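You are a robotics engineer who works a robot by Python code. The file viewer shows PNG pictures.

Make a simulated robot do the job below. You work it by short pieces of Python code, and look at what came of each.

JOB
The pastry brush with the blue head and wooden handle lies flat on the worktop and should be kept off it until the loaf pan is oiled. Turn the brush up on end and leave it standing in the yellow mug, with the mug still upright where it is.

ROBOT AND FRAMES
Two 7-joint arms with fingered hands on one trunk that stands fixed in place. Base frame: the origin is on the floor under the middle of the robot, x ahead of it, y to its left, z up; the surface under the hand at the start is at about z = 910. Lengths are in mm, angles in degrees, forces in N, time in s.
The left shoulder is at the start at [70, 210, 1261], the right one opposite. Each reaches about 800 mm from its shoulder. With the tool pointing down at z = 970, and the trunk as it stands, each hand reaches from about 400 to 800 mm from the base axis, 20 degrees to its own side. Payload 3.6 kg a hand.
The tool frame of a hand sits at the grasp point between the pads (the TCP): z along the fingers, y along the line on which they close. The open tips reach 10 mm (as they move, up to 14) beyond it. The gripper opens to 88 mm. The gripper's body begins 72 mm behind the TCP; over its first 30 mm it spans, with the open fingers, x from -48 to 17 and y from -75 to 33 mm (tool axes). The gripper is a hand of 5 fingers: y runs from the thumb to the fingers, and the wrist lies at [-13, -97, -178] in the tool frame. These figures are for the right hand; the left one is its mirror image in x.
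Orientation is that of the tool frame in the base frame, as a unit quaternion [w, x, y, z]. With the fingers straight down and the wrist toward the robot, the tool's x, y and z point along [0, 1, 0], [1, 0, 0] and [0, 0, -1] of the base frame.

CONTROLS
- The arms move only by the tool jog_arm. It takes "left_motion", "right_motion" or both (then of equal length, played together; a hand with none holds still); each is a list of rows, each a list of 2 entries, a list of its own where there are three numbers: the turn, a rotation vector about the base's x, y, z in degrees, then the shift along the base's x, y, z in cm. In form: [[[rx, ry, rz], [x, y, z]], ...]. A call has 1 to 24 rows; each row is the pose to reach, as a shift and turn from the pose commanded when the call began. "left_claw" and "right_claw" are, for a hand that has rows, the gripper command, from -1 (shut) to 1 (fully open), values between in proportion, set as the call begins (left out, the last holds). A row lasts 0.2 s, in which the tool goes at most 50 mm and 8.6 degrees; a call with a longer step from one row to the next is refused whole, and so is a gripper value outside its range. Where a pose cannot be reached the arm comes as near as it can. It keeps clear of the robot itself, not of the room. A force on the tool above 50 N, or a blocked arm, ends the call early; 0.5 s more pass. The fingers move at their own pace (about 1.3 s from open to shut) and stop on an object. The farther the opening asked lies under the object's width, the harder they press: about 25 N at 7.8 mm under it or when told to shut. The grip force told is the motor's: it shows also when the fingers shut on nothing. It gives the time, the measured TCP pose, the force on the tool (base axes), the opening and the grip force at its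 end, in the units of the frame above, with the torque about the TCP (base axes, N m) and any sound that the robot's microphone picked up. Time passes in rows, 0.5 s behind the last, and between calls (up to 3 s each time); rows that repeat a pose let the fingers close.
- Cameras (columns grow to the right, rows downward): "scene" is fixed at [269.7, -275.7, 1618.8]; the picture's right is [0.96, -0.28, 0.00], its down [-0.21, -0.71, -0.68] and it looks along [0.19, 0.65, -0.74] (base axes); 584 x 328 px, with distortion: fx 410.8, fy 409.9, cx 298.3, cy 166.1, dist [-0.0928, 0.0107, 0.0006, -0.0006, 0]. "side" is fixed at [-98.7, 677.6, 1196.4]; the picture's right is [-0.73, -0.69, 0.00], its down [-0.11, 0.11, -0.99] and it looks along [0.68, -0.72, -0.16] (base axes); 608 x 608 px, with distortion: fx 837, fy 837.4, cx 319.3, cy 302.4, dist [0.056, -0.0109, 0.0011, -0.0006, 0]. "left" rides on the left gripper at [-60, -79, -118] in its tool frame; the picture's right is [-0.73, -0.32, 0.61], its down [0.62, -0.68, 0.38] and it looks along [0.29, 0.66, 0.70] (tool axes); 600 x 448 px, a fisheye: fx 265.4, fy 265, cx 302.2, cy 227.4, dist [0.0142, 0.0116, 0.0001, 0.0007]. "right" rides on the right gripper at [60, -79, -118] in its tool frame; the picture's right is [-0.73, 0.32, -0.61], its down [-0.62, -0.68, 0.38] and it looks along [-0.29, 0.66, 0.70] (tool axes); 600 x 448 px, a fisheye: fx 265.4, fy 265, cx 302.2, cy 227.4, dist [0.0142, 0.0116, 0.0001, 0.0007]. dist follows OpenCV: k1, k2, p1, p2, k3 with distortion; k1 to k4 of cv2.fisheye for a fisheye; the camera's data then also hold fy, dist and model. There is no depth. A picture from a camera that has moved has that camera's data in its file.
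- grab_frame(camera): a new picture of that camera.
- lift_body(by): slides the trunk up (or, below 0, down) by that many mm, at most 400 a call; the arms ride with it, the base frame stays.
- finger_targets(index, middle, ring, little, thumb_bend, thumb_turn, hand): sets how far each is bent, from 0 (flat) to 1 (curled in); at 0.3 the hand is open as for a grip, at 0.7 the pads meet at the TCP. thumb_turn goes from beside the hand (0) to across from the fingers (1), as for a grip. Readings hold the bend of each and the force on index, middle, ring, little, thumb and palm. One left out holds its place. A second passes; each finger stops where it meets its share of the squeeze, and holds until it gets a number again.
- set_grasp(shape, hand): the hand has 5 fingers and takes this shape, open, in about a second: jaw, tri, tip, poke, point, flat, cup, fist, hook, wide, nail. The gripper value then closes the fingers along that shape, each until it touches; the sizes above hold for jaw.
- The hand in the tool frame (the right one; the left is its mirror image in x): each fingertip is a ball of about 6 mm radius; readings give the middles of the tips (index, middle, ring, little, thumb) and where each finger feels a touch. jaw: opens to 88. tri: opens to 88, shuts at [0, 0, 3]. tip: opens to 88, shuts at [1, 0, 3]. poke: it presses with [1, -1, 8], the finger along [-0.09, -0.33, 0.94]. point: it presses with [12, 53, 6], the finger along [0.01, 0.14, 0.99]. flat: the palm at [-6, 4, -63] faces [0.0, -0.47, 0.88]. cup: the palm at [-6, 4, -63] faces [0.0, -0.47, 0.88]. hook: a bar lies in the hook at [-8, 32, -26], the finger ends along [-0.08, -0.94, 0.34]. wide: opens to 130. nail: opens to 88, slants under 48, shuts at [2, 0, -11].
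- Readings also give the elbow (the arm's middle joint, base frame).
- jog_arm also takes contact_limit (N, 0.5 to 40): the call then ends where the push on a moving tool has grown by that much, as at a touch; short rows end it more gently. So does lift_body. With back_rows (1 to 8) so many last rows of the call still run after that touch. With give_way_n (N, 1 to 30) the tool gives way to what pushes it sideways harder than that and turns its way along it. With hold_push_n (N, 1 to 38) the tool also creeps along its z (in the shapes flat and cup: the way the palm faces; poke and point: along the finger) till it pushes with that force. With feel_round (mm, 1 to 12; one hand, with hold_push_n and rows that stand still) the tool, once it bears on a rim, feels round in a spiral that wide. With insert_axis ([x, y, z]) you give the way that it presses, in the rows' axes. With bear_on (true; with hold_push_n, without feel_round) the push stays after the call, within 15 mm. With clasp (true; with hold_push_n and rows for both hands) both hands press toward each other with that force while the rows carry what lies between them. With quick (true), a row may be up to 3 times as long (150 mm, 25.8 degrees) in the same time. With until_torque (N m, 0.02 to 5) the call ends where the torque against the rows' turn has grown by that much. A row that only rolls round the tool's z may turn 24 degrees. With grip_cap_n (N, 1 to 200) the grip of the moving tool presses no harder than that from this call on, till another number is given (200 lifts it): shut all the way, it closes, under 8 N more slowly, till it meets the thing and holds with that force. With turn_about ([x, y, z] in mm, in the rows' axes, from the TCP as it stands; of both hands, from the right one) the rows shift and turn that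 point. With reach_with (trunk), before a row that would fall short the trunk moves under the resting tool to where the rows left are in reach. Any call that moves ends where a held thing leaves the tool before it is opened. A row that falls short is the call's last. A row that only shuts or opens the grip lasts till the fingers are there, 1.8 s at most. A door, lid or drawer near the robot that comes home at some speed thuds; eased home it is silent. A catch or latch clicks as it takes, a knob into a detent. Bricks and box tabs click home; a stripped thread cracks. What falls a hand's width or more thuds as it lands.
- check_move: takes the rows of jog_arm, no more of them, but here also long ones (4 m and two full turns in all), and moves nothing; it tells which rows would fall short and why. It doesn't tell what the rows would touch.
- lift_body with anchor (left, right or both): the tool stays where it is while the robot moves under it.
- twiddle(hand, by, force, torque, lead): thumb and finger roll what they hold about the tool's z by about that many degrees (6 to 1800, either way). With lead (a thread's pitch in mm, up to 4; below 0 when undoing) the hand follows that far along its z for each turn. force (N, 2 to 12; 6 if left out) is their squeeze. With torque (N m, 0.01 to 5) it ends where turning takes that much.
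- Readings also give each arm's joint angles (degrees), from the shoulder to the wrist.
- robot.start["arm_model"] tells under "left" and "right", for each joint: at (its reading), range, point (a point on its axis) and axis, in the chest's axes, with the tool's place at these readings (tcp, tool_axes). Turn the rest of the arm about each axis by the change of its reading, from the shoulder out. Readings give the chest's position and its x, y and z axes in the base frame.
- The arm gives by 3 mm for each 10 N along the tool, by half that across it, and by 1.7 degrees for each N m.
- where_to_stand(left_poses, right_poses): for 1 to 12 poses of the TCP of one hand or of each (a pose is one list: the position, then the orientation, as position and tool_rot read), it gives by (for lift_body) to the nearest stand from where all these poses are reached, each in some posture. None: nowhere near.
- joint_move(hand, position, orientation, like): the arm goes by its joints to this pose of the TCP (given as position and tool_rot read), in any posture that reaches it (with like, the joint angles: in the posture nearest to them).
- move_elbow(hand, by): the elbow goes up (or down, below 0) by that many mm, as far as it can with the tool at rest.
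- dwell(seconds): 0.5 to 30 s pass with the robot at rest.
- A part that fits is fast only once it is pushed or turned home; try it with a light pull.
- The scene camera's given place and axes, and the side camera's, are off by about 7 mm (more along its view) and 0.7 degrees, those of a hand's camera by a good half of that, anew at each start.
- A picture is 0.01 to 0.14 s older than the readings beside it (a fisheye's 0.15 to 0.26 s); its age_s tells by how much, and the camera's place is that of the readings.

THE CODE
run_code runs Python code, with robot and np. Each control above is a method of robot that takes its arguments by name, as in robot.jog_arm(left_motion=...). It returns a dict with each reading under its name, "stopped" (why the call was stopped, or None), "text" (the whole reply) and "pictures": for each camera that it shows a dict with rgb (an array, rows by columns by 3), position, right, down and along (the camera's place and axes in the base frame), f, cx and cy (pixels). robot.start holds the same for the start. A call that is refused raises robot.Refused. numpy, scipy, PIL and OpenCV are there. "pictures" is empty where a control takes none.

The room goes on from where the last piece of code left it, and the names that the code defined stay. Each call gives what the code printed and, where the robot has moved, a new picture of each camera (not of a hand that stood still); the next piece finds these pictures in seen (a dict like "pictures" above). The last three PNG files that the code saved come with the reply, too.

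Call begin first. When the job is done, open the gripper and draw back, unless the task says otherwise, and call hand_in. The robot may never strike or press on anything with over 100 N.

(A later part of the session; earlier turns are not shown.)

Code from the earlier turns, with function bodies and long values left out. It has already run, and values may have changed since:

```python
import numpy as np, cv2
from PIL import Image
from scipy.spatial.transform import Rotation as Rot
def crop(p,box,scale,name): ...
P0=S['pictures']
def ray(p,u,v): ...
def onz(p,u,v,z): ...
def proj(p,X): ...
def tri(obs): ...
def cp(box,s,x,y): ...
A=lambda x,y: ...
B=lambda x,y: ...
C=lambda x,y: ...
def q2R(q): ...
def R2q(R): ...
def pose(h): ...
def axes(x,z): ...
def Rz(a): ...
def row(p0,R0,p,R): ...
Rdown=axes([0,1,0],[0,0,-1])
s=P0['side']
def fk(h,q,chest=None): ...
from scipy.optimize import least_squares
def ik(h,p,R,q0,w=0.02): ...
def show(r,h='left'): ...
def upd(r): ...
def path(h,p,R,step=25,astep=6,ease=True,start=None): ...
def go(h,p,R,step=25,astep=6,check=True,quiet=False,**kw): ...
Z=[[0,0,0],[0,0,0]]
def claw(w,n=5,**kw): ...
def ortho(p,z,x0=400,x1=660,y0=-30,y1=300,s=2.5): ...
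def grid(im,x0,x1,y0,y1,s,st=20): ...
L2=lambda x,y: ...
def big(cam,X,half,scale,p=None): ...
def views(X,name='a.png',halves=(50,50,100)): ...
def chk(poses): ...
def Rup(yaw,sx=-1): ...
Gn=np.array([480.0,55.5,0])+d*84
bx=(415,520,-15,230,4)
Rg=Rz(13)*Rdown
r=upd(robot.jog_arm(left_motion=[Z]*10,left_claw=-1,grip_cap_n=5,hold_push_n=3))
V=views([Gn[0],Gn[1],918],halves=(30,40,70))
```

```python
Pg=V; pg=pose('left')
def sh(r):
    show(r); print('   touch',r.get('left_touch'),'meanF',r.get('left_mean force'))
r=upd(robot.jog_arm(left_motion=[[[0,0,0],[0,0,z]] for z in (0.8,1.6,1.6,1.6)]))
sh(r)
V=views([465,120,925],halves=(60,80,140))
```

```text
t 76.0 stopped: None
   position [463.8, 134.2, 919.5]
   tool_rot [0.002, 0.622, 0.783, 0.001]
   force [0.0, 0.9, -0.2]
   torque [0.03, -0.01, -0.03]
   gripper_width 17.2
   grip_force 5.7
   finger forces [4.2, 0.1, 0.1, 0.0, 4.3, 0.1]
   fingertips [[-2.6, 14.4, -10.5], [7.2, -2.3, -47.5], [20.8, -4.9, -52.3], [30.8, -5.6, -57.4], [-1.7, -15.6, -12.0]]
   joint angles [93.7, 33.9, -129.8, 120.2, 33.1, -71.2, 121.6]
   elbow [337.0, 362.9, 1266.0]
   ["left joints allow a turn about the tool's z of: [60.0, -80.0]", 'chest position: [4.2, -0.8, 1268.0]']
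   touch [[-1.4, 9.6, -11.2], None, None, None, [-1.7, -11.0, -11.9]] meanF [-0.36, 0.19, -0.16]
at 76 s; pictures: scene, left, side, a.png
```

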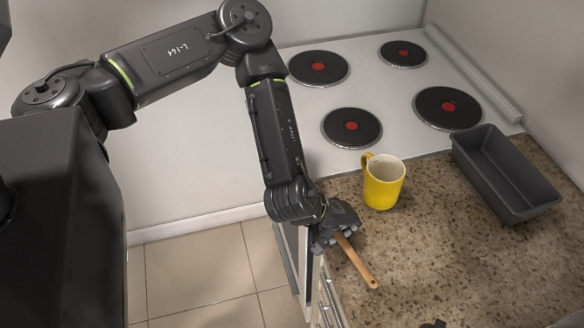

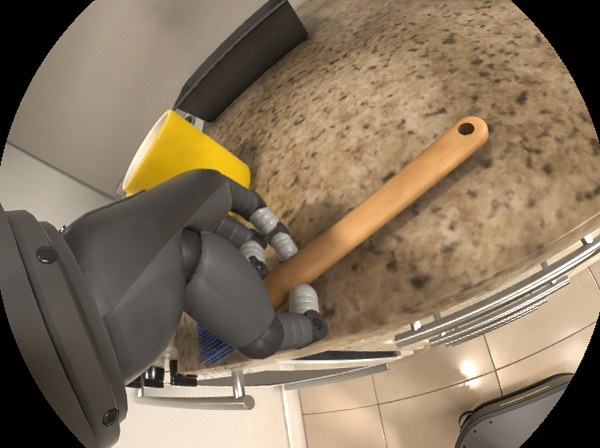

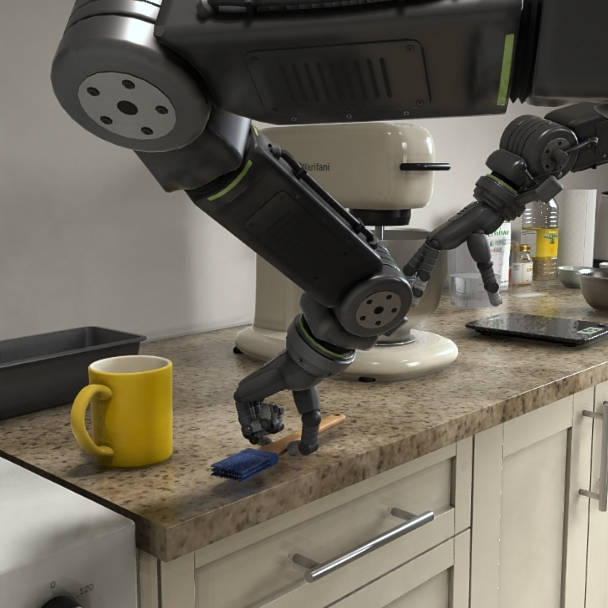

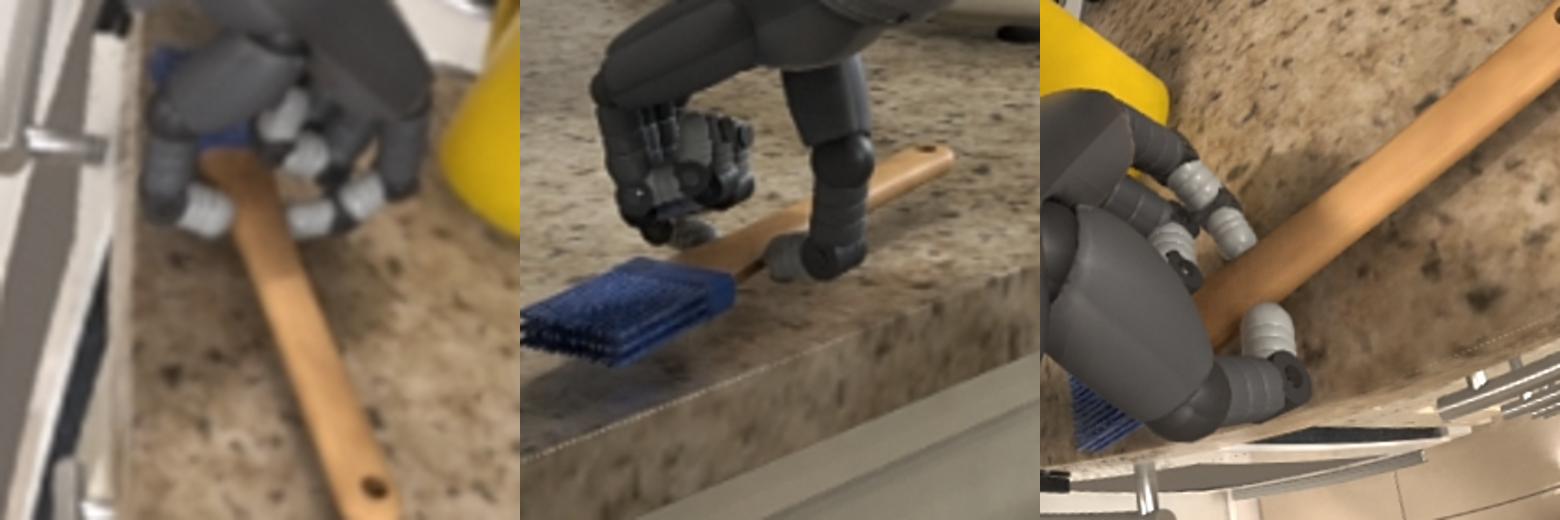

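```python
def hole(p,guess):
    im=p['rgb'].astype(float); u,v=map(int,guess)
    w=im[v-9:v+10,u-9:u+10]; g=w[...,0]
    m=(g<0.55*np.percentile(g,70))&(np.hypot(*np.mgrid[-9:10,-9:10])<9.5)
    yy,xx=np.nonzero(m); return np.array([u-9+xx.mean(),v-9+yy.mean()])
h0=hole(V['left'],(466,129)); print(h0, hole(Pg['left'],(464,127)))
r=go('left',[500,110,930],Rg,step=8,quiet=True,check=False)
print(r['stopped'],r['left_finger forces'],r['left_gripper_width'],r['left_touch'])
for i in range(3):
    p=robot.grab_frame(camera='left')['pictures']['left']; print(hole(p,h0))
    r=upd(robot.dwell(seconds=2))
sh(r)
V=views([500,100,935],halves=(60,80,140))
```

```text
[465.9  128.52] [463.55 126.1 ]
None [4.3, 0.0, 0.0, 0.0, 4.3, 0.0] 17.2 [[-2.2, 8.8, -11.1], None, None, None, [-2.1, -10.7, -12.5]]
[465.99 128.89]
[462.55 124.92]
[462.56 124.97]
t 83.9 stopped: None
   position [498.7, 111.8, 930.7]
   tool_rot [-0.003, 0.622, 0.783, 0.001]
   force [0.0, 0.4, 0.7]
   torque [-0.01, 0.01, 0.02]
   gripper_width 17.2
   grip_force 4.9
   finger forces [4.2, 0.1, 0.1, 0.0, 3.9, 0.0]
   fingertips [[-2.6, 14.4, -10.5], [7.2, -2.3, -47.5], [21.3, -4.5, -54.1], [30.8, -4.7, -57.9], [-3.4, -16.0, -11.7]]
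   joint angles [94.6, 28.9, -127.0, 112.1, 40.0, -68.3, 117.1]
   elbow [351.5, 336.3, 1274.1]
   ['chest position: [4.7, -2.0, 1270.3]']
   touch [[-2.0, 9.8, -11.5], None, None, None, [-1.9, -10.3, -11.1]] meanF [-0.02, 0.05, -0.59]
at 84 s; pictures: scene, left, side, a.png
```

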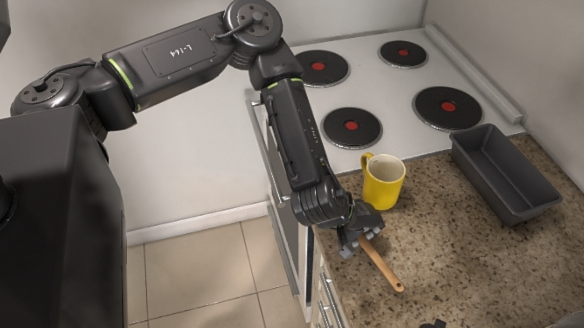

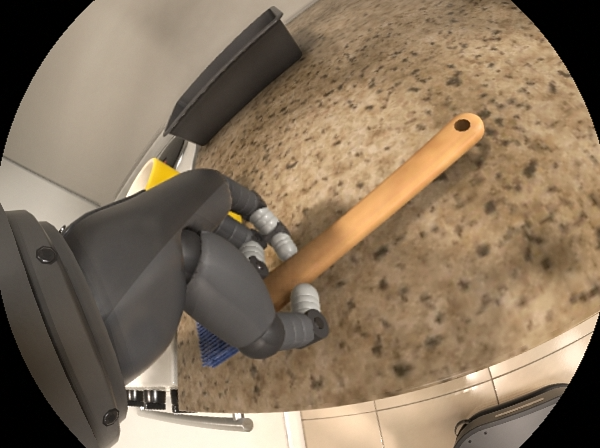

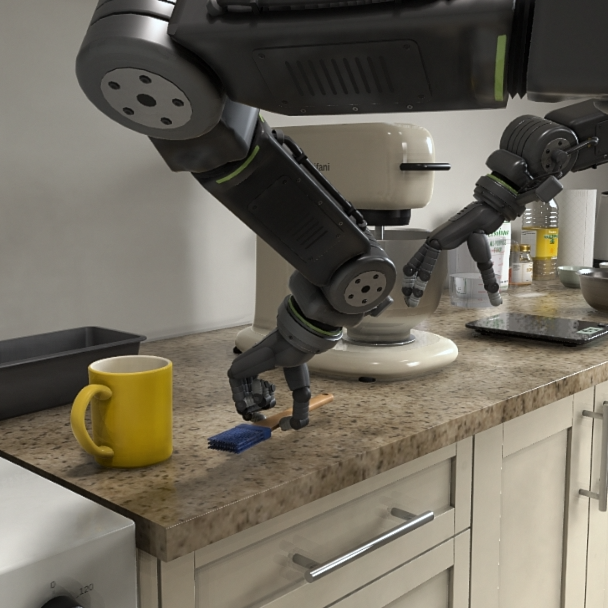

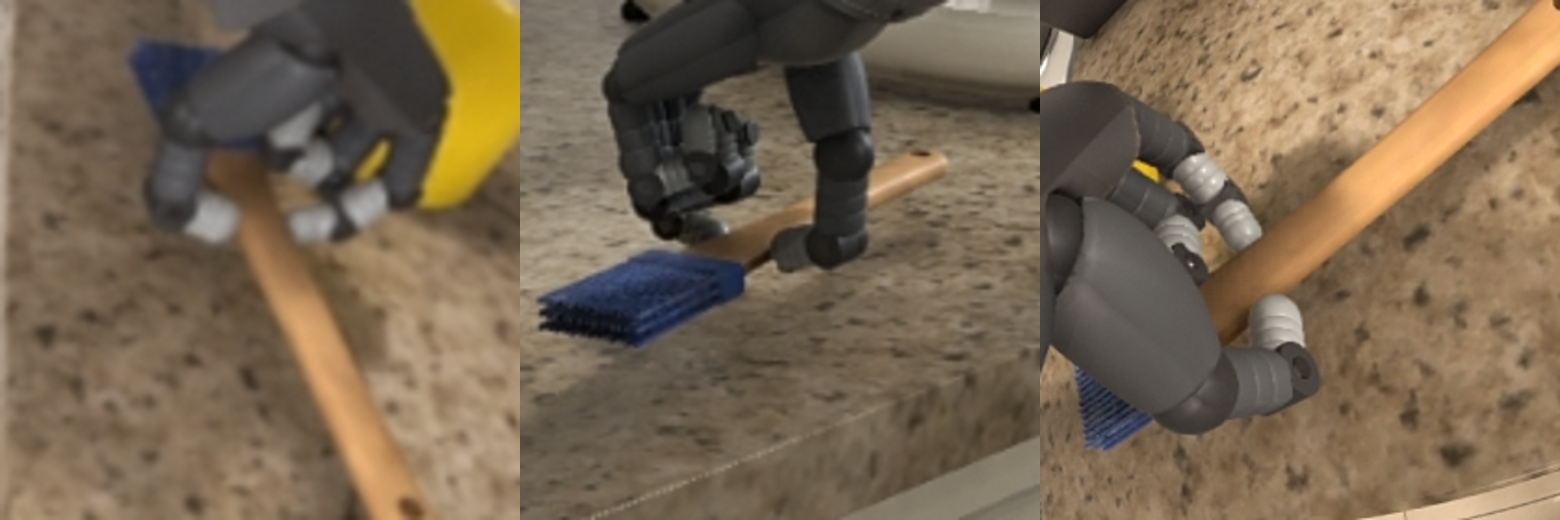

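```python
# rim fit from hand-picked outer rim points in the start pictures
D=lambda x,y:(P0['right'],*cp((0,160),5,x,y))
rimpts={'side':[A(153,152),A(490,133),A(340,100),A(300,181),A(220,112),A(430,110),A(400,170),A(200,172)],
'scene':[B(520,222),B(755,245),B(630,143),B(645,322),B(555,160),B(725,185),B(555,292),B(730,295)],
'left':[C(110,255),C(372,225),C(255,130),C(220,352),C(150,175),C(335,157),C(140,325),C(325,312)],
'right':[D(170,230),D(480,205),D(335,72),D(305,375),D(215,122),D(435,110),D(205,325),D(435,315)]}
def rimres(x,ks): return np.concatenate([[np.linalg.norm(onz(*o,x[2])[:2]-x[:2])-x[3] for o in rimpts[k]] for k in ks])
for k in rimpts:
    for z in (1008,1013):
        f=least_squares(lambda x:rimres(np.r_[x[:2],z,x[2]],[k]),[590,215,40]); print(k,z,f.x,np.abs(f.fun).max().round(1))
print('height by side: ',(467-370)/837*np.dot(np.array([565,242,960])-s['position'],s['along']))
def Rlean(yaw,lean): return Rz(yaw)*Rot.from_euler('y',lean,degrees=True)*axes([0,0,1],[1,0,0])
for yaw in (10,20,25,30,40):
    R=Rlean(yaw,12)
    print(yaw,chk([([510,120,1060],Rg),([590,190,1170],R),([630,230,1170],R),([635,232,1040],R)]))
```

```text
side 1008 [589.17 221.95  41.19] 3.4
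side 1013 [570.92 234.04  40.1 ] 3.3
scene 1008 [595.75 206.71  40.2 ] 1.4
scene 1013 [593.08 202.76  39.87] 1.3
left 1008 [588.12 214.89  40.61] 0.7
left 1013 [584.27 216.4   39.97] 0.7
right 1008 [582.69 218.47  40.04] 0.6
right 1013 [581.43 216.05  39.42] 0.6
height by side:  92.71863439665474
10 every row is in reach
20 every row is in reach
25 every row is in reach
30 every row is in reach
40 every row is in reach
at 84 s; pictures: scene, side
```

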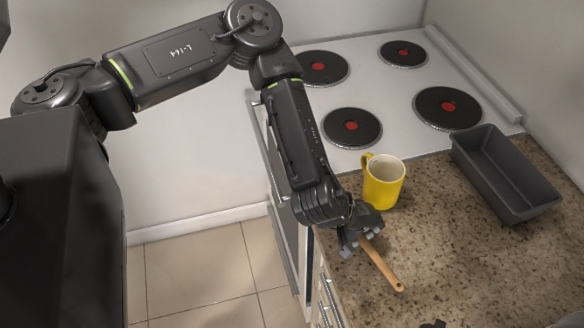

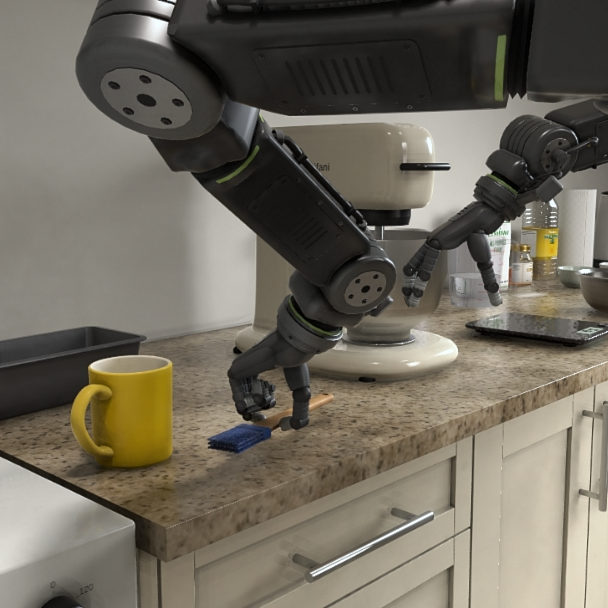

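```python
from scipy.spatial.transform import Slerp
Rt=Rlean(30,12)
sl=Slerp([0,1],Rot.concatenate([Rg,Rt]))
print(np.degrees((Rt*Rg.inv()).magnitude()))
r=go('left',[520,105,1000],Rg,step=10,quiet=True)
print(r['stopped'],r['left_finger forces'],r['left_gripper_width'])
if not r['stopped']:
    r=go('left',[550,115,1070],sl(0.5),step=10,astep=3,quiet=True)
    if r: sh(r); print(hole(robot.grab_frame(camera='left')['pictures']['left'],(463,125)))
```

```text
102.6775856599637
None [3.9, 0.0, 0.1, 0.1, 4.0, 0.0] 17.1
t 90.2 stopped: None
   position [548.4, 113.9, 1070.4]
   tool_rot [-0.091, 0.762, 0.545, 0.338]
   force [-0.2, 0.4, -0.2]
   torque [0.02, 0.0, 0.02]
   gripper_width 17.1
   grip_force 5.4
   finger forces [4.1, 0.1, 0.0, 0.0, 4.1, 0.0]
   fingertips [[-2.6, 14.4, -10.5], [7.2, -2.3, -47.5], [21.3, -4.5, -54.1], [30.8, -4.7, -57.9], [-4.0, -16.1, -10.7]]
   joint angles [116.1, 19.0, -134.9, 118.8, 34.1, -77.2, 86.8]
   elbow [344.4, 292.4, 1382.1]
   ["left joints allow a turn about the tool's z of: [50.0, -20.0]", 'chest position: [3.9, -1.7, 1269.2]']
   touch [[-1.6, 10.1, -11.4], None, None, None, [-1.6, -11.0, -10.4]] meanF None
[460.88 123.21]
at 90 s; pictures: scene, left, side
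```

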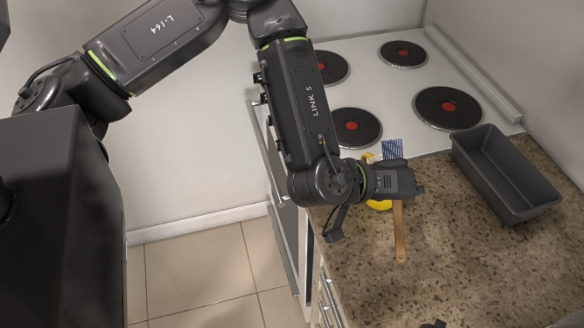

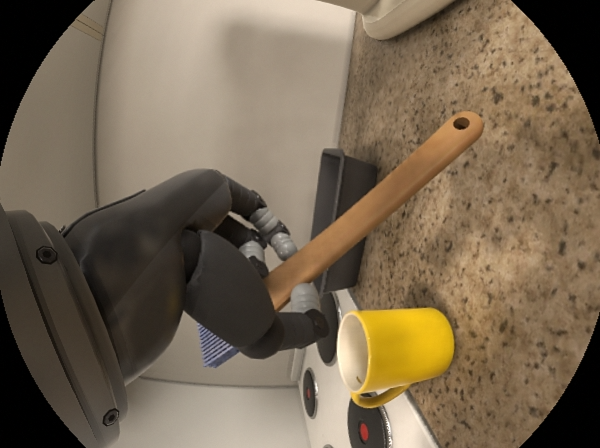

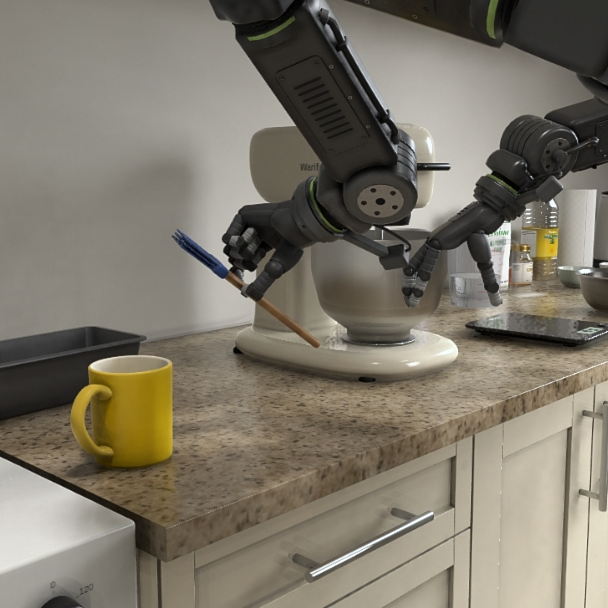

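```python
r=go('left',[605,150,1155],Rt,step=8,astep=3,quiet=True)
if r: sh(r); print(hole(robot.grab_frame(camera='left')['pictures']['left'],(461,123)))
```

```text
t 94.5 stopped: None
   position [606.1, 151.4, 1154.2]
   tool_rot [-0.165, 0.75, 0.2, 0.608]
   force [0.1, -0.4, -0.5]
   torque [-0.03, -0.03, 0.02]
   gripper_width 17.1
   grip_force 4.6
   finger forces [4.7, 0.0, 0.0, 0.0, 4.7, 0.0]
   fingertips [[-2.0, 12.4, -11.4], [7.2, -2.3, -47.5], [21.3, -4.5, -54.1], [30.8, -4.7, -57.9], [-2.2, -16.5, -11.0]]
   joint angles [120.3, 32.6, -140.1, 120.5, 0.6, -65.3, 46.3]
   elbow [312.3, 358.7, 1385.7]
   ["left joints allow a turn about the tool's z of: [130.0, -130.0]", 'chest position: [3.8, -1.4, 1269.5]']
   touch [[-2.3, 10.3, -10.9], None, None, None, [-0.8, -11.4, -11.3]] meanF None
[462.33 125.55]
at 94 s; pictures: scene, left, side
```

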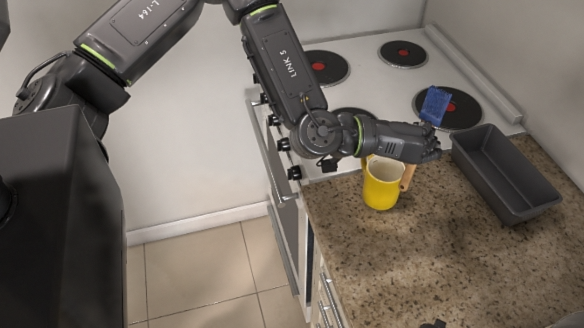

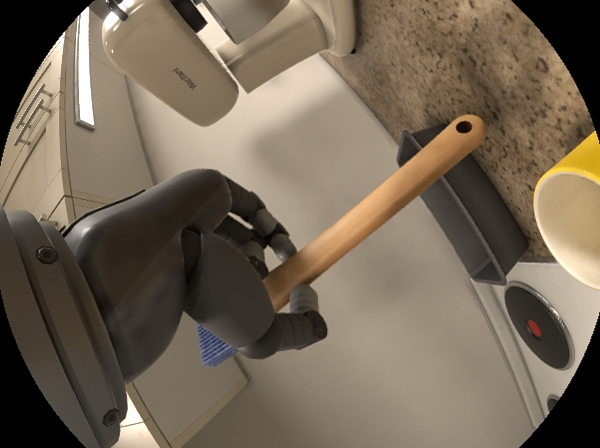

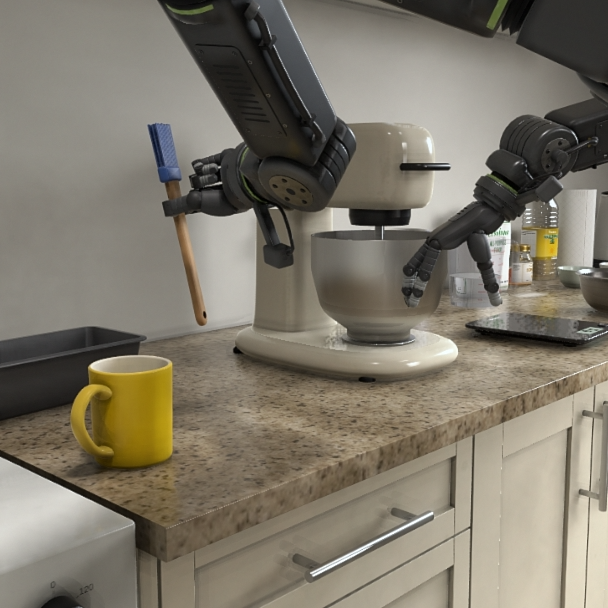

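```python
P5={c:robot.grab_frame(camera=c)['pictures'][c] for c in ('left','right','side','scene')}
p,R=pose('left')
E_t=np.array([-128,0,-9.])
E=p+R.apply(E_t); print(E)
for c in P5: print(c,proj(P5[c],E))
X,e=tri([(P5['left'],481,118),(P5['side'],202.5,325)]);print(X,e,R.inv().apply(X-p))
X,e=tri([(P5['left'],481,118),(P5['side'],202.5,325),(P5['scene'],402,191)]);print(X,e,R.inv().apply(X-p))
M=np.array([592,214,1004.])
tgt=np.array([M[0],M[1],1027])-Rt.apply(E_t)
print(tgt)
r=go('left',tgt,Rt,step=8,quiet=True); sh(r)
V=views(M,halves=(50,100,130))
```

```text
[ 575.42  134.26 1030.79]
left [[479.   122.26]]
right [[298.12  53.19]]
side [[208.06 330.78]]
scene [[393.74 189.65]]
[ 574.87  136.52 1033.97] [5.4, 5.4] [-124.76   -2.25   -9.01]
[ 587.21  130.15 1028.6 ] [7.9, 6.4, 3.3] [-128.43    9.47   -0.59]
[ 622.67  231.71 1150.33]
t 97.2 stopped: None
   position [622.7, 232.4, 1151.3]
   tool_rot [-0.165, 0.75, 0.2, 0.608]
   force [0.4, 0.2, -0.5]
   torque [-0.01, 0.0, 0.02]
   gripper_width 17.1
   grip_force 4.9
   finger forces [4.7, 0.1, 0.1, 0.1, 4.7, 0.0]
   fingertips [[-2.0, 12.4, -11.4], [7.2, -2.3, -47.5], [21.3, -4.5, -54.1], [30.8, -4.7, -57.9], [-2.2, -16.5, -11.0]]
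   joint angles [107.9, 54.6, -125.5, 117.6, -6.3, -51.6, 29.0]
   elbow [263.2, 447.4, 1312.4]
   ["left joints allow a turn about the tool's z of: [140.0, -160.0]", 'chest position: [3.6, -0.1, 1270.6]']
   touch [[-3.0, 10.7, -11.4], None, None, None, [-1.9, -11.9, -11.6]] meanF None
at 97 s; pictures: scene, left, side, a.png
```

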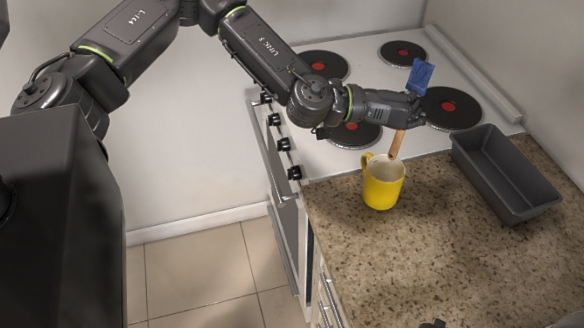

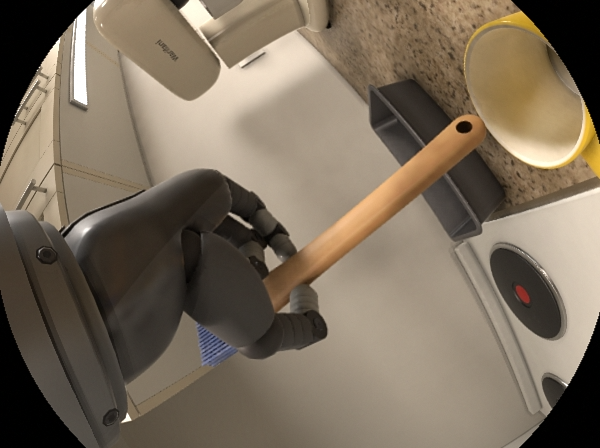

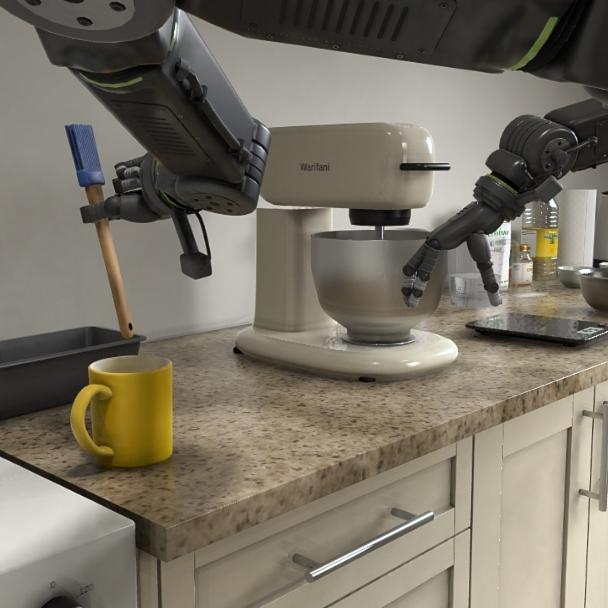

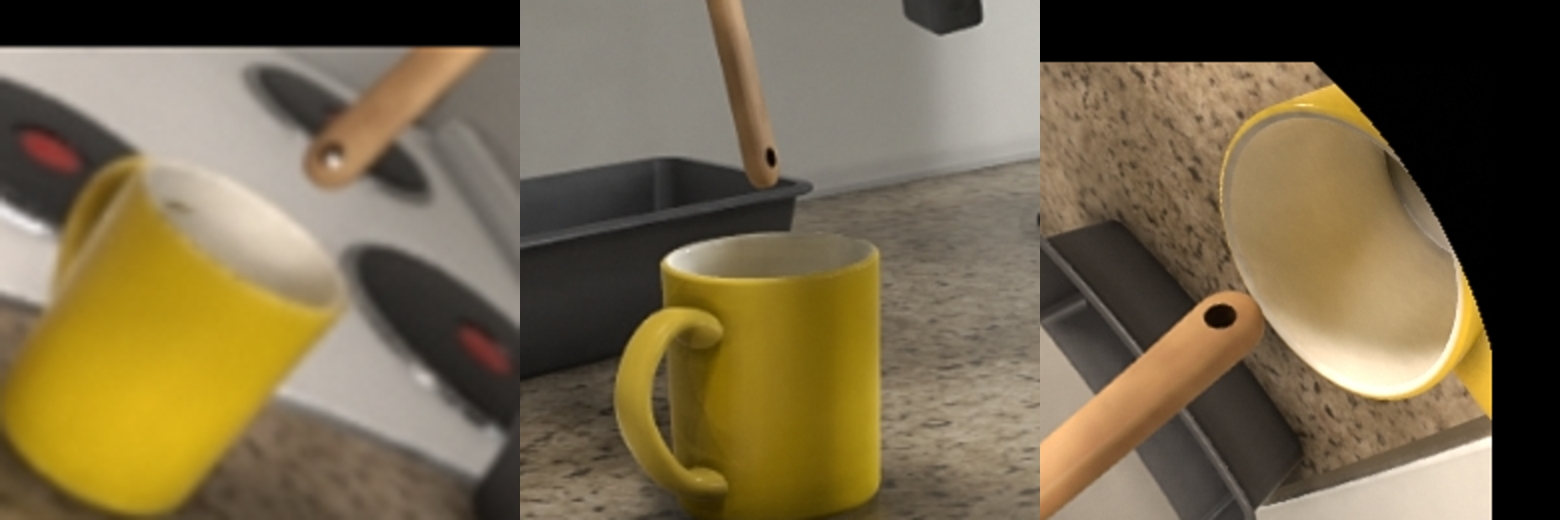

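```python
def rel(V,tipuv,rimuv):
    T,e1=tri([(V[c],*tipuv[c]) for c in tipuv]); C_,e2=tri([(V[c],*rimuv[c]) for c in rimuv]); return T,C_,T-C_,e1,e2
def uncrop(V,c,X,half,x,y):
    u,v=proj(V[c],X)[0]; s_=520/(2*half); return (int(u)-half+(x+.5)/s_-.5,int(v)-half+(y+.5)/s_-.5)
print(rel(V,{'right':uncrop(V,'right',M,50,312,180),'side':uncrop(V,'side',M,100,766-520,187)},{'right':uncrop(V,'right',M,50,238,236),'side':uncrop(V,'side',M,100,771-520,256)}))
p,R=pose('left')
r=go('left',[p[0],p[1],1085],Rt,step=5,quiet=True,contact_limit=2.5); sh(r)
V=views(M,halves=(50,130,130))
```

```text
(array([ 590.29,  221.39, 1034.52]), array([ 583.91,  223.68, 1007.48]), array([ 6.38, -2.3 , 27.05]), [0.2, 0.2], [1.8, 1.8])
t 100.5 stopped: None
   position [622.6, 231.4, 1081.9]
   tool_rot [-0.162, 0.753, 0.203, 0.605]
   force [0.5, 0.1, -0.2]
   torque [0.0, 0.0, 0.0]
   gripper_width 17.1
   grip_force 4.9
   finger forces [4.8, 0.0, 0.0, 0.0, 4.6, 0.0]
   fingertips [[-2.0, 12.4, -11.4], [7.2, -2.3, -47.5], [21.3, -4.5, -54.1], [30.8, -4.7, -57.9], [-2.2, -16.5, -11.0]]
   joint angles [95.0, 53.3, -122.3, 113.2, -17.4, -53.2, 34.3]
   elbow [274.9, 443.2, 1269.1]
   ["left joints allow a turn about the tool's z of: [140.0, -160.0]", 'chest position: [3.7, 0.1, 1268.9]']
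   touch [[-1.4, 10.6, -11.3], None, None, None, [-1.7, -11.5, -10.9]] meanF None
at 101 s; pictures: scene, left, side, a.png
```

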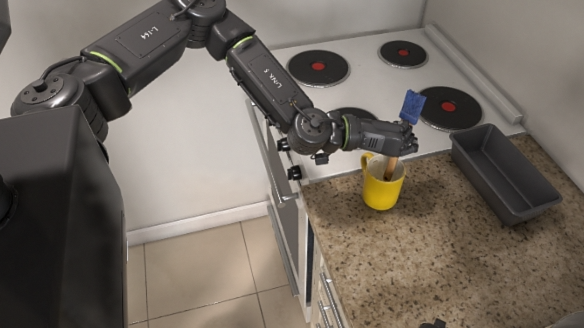

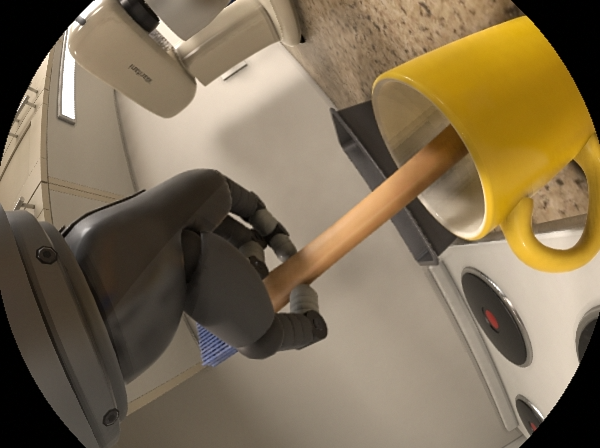

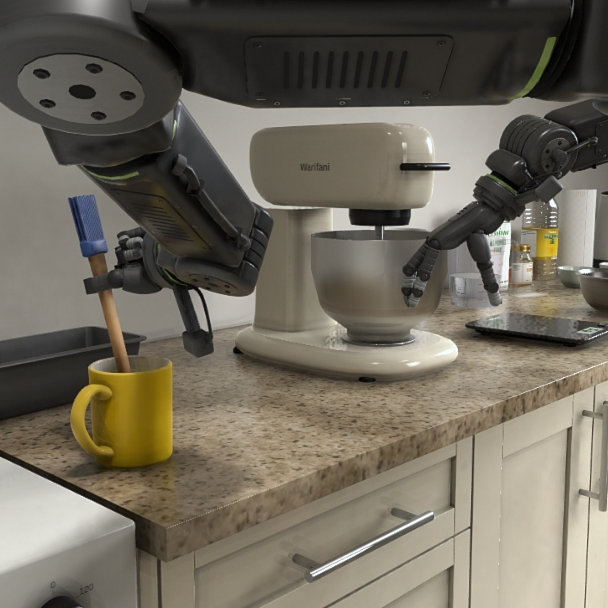

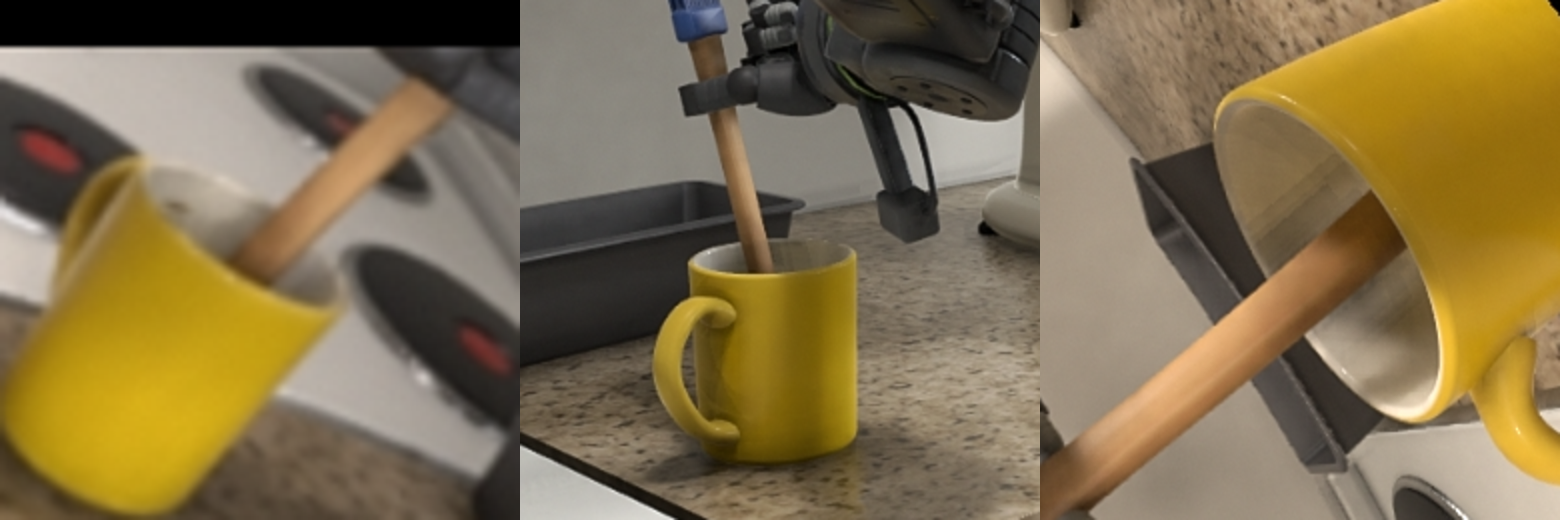

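```python
u=np.array([np.cos(np.radians(30)),np.sin(np.radians(30)),0]); w=np.array([-u[1],u[0],0])
p,R=pose('left')
t=p+8*u+4.5*w; t[2]=1056
r=go('left',t,Rt,step=4,quiet=True,contact_limit=2); sh(r)
if not r['stopped']:
    r=upd(robot.jog_arm(left_motion=[[[0,0,0],[0,0,-0.1*k]] for k in range(1,23)],contact_limit=1.2)); sh(r)
V=views(M,halves=(50,130,130))
```

```text
t 102.6 stopped: None
   position [628.7, 239.7, 1057.9]
   tool_rot [-0.162, 0.749, 0.202, 0.61]
   force [-0.3, -0.5, -1.6]
   torque [0.03, -0.01, 0.0]
   gripper_width 17.1
   grip_force 5.1
   finger forces [4.7, 0.0, 0.0, 0.0, 4.7, 0.1]
   fingertips [[-2.0, 12.4, -11.4], [7.2, -2.3, -47.5], [21.3, -4.5, -54.1], [30.8, -4.7, -57.9], [-2.2, -16.5, -11.0]]
   joint angles [90.6, 52.9, -121.7, 109.4, -22.9, -52.3, 37.6]
   elbow [275.6, 440.0, 1256.3]
   ["left joints allow a turn about the tool's z of: [140.0, -160.0]", 'chest position: [3.6, 0.1, 1268.9]']
   touch [[-2.7, 10.0, -11.2], None, None, None, [-1.8, -12.5, -10.9]] meanF None
t 107.5 stopped: None
   position [628.0, 241.1, 1035.5]
   tool_rot [-0.163, 0.749, 0.201, 0.609]
   force [-0.4, 0.5, -0.6]
   torque [0.02, -0.02, 0.03]
   gripper_width 17.1
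   grip_force 4.7
   finger forces [5.4, 0.1, 0.0, 0.0, 5.4, 0.0]
   fingertips [[-2.0, 12.4, -11.4], [7.2, -2.3, -47.5], [21.3, -4.5, -54.1], [30.8, -4.7, -57.9], [-2.3, -16.1, -11.9]]
   joint angles [86.8, 51.7, -121.1, 106.9, -26.3, -52.9, 39.8]
   elbow [278.7, 434.9, 1240.6]
   ["left joints allow a turn about the tool's z of: [140.0, -160.0]", 'chest position: [3.7, 0.1, 1268.9]']
   touch [[-2.2, 9.9, -10.8], None, None, None, [-1.7, -10.8, -12.2]] meanF None
at 107 s; pictures: scene, left, side, a.png
```

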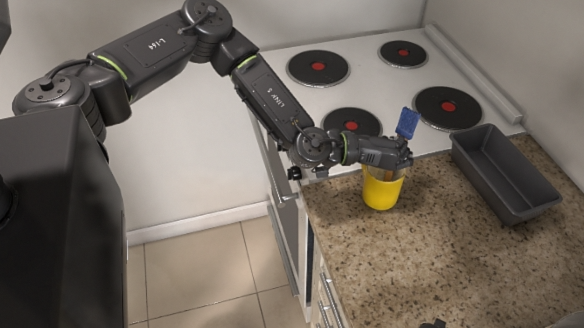

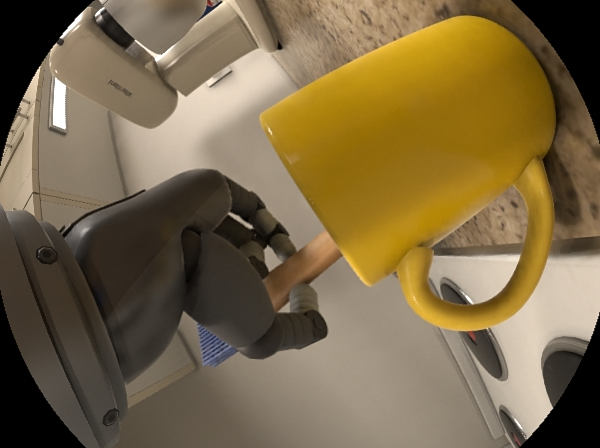

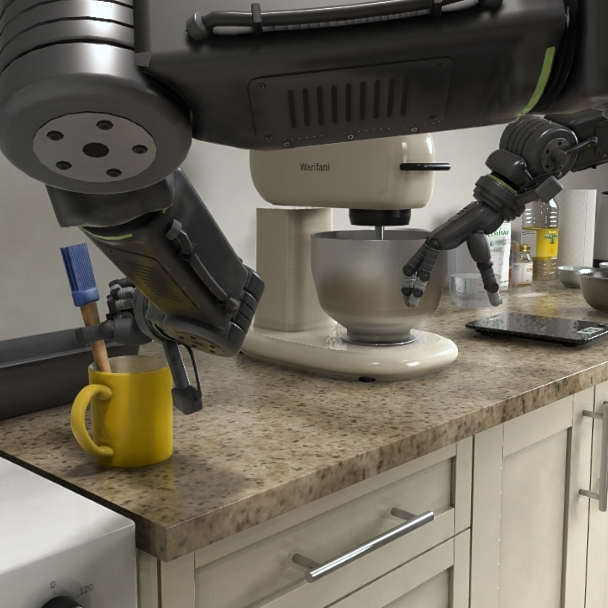

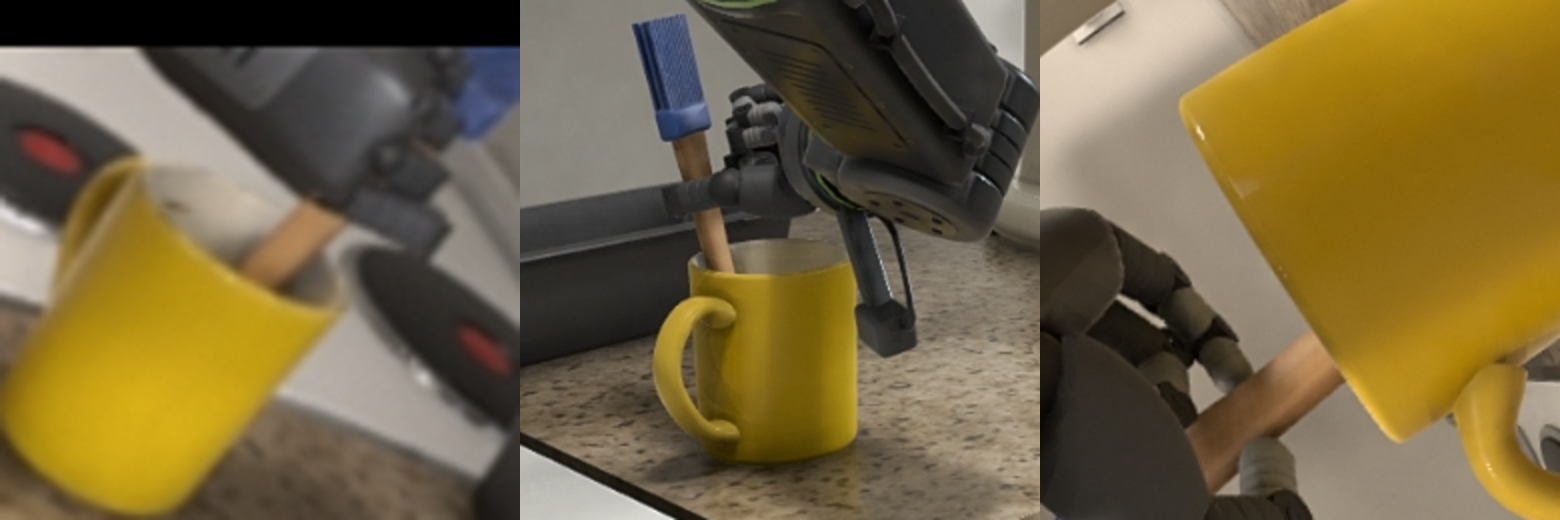

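```python
r=upd(robot.dwell(seconds=2)); print(r['left_position'],r['left_mean force'])
f0=np.array(r['left_mean force'])
for i in range(6):
    r=upd(robot.jog_arm(left_motion=[[[0,0,0],[0,0,-0.15]]]*8))
    f=np.array(r['left_mean force']); print(r['left_position'],f,r['left_finger forces'],r['left_gripper_width'],r['stopped'])
    if f[2]-f0[2]>0.6 or r['stopped']: break
V=views(M,halves=(50,130,130))
```

```text
[627.8, 241.2, 1035.4] [-0.11, -0.19, -0.48]
[627.3, 238.6, 1035.4] [-0.02  0.09 -0.44] [5.4, 0.0, 0.0, 0.1, 5.4, 0.0] 17.1 None
[629.0, 240.8, 1033.5] [0.36 0.14 0.56] [5.3, 0.1, 0.0, 0.1, 5.1, 0.1] 17.1 None
at 113 s; pictures: scene, side, a.png
```

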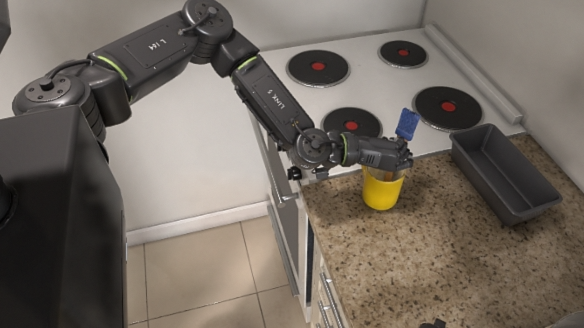

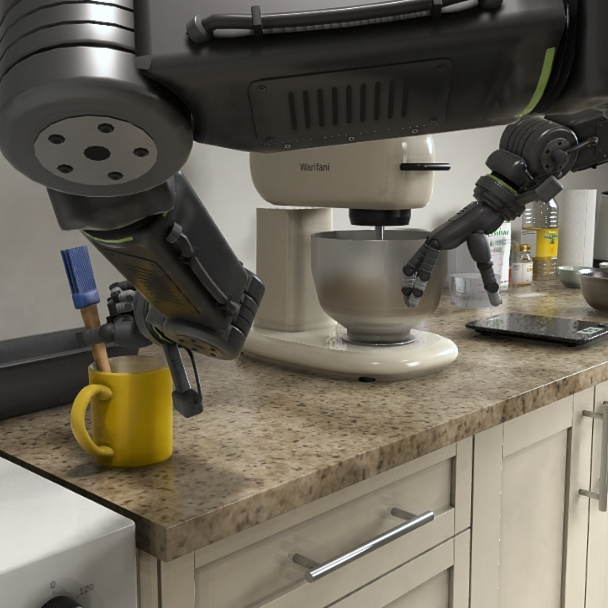

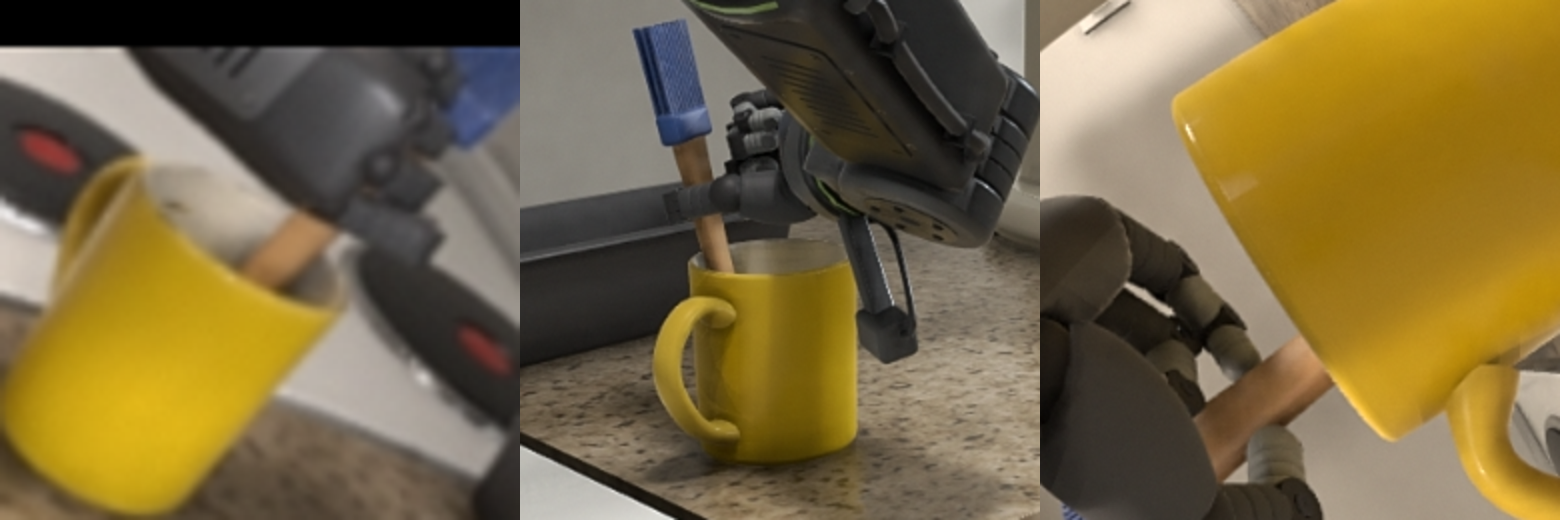

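```python
Vs=dict(V); Vs['scene']=robot.grab_frame(camera='scene')['pictures']['scene']
crop(Vs['side'],(55,240,185,400),7,'a.png')
uu,vv=proj(Vs['right'],M)[0]; print(uu,vv)
crop(Vs['right'],(240,0,330,80),12,'b.png')
crop(Vs['scene'],(350,100,430,215),9,'c.png')
```

```text
283.2747503693167 41.595600904618436
at 113 s; pictures: a.png, b.png, c.png
```

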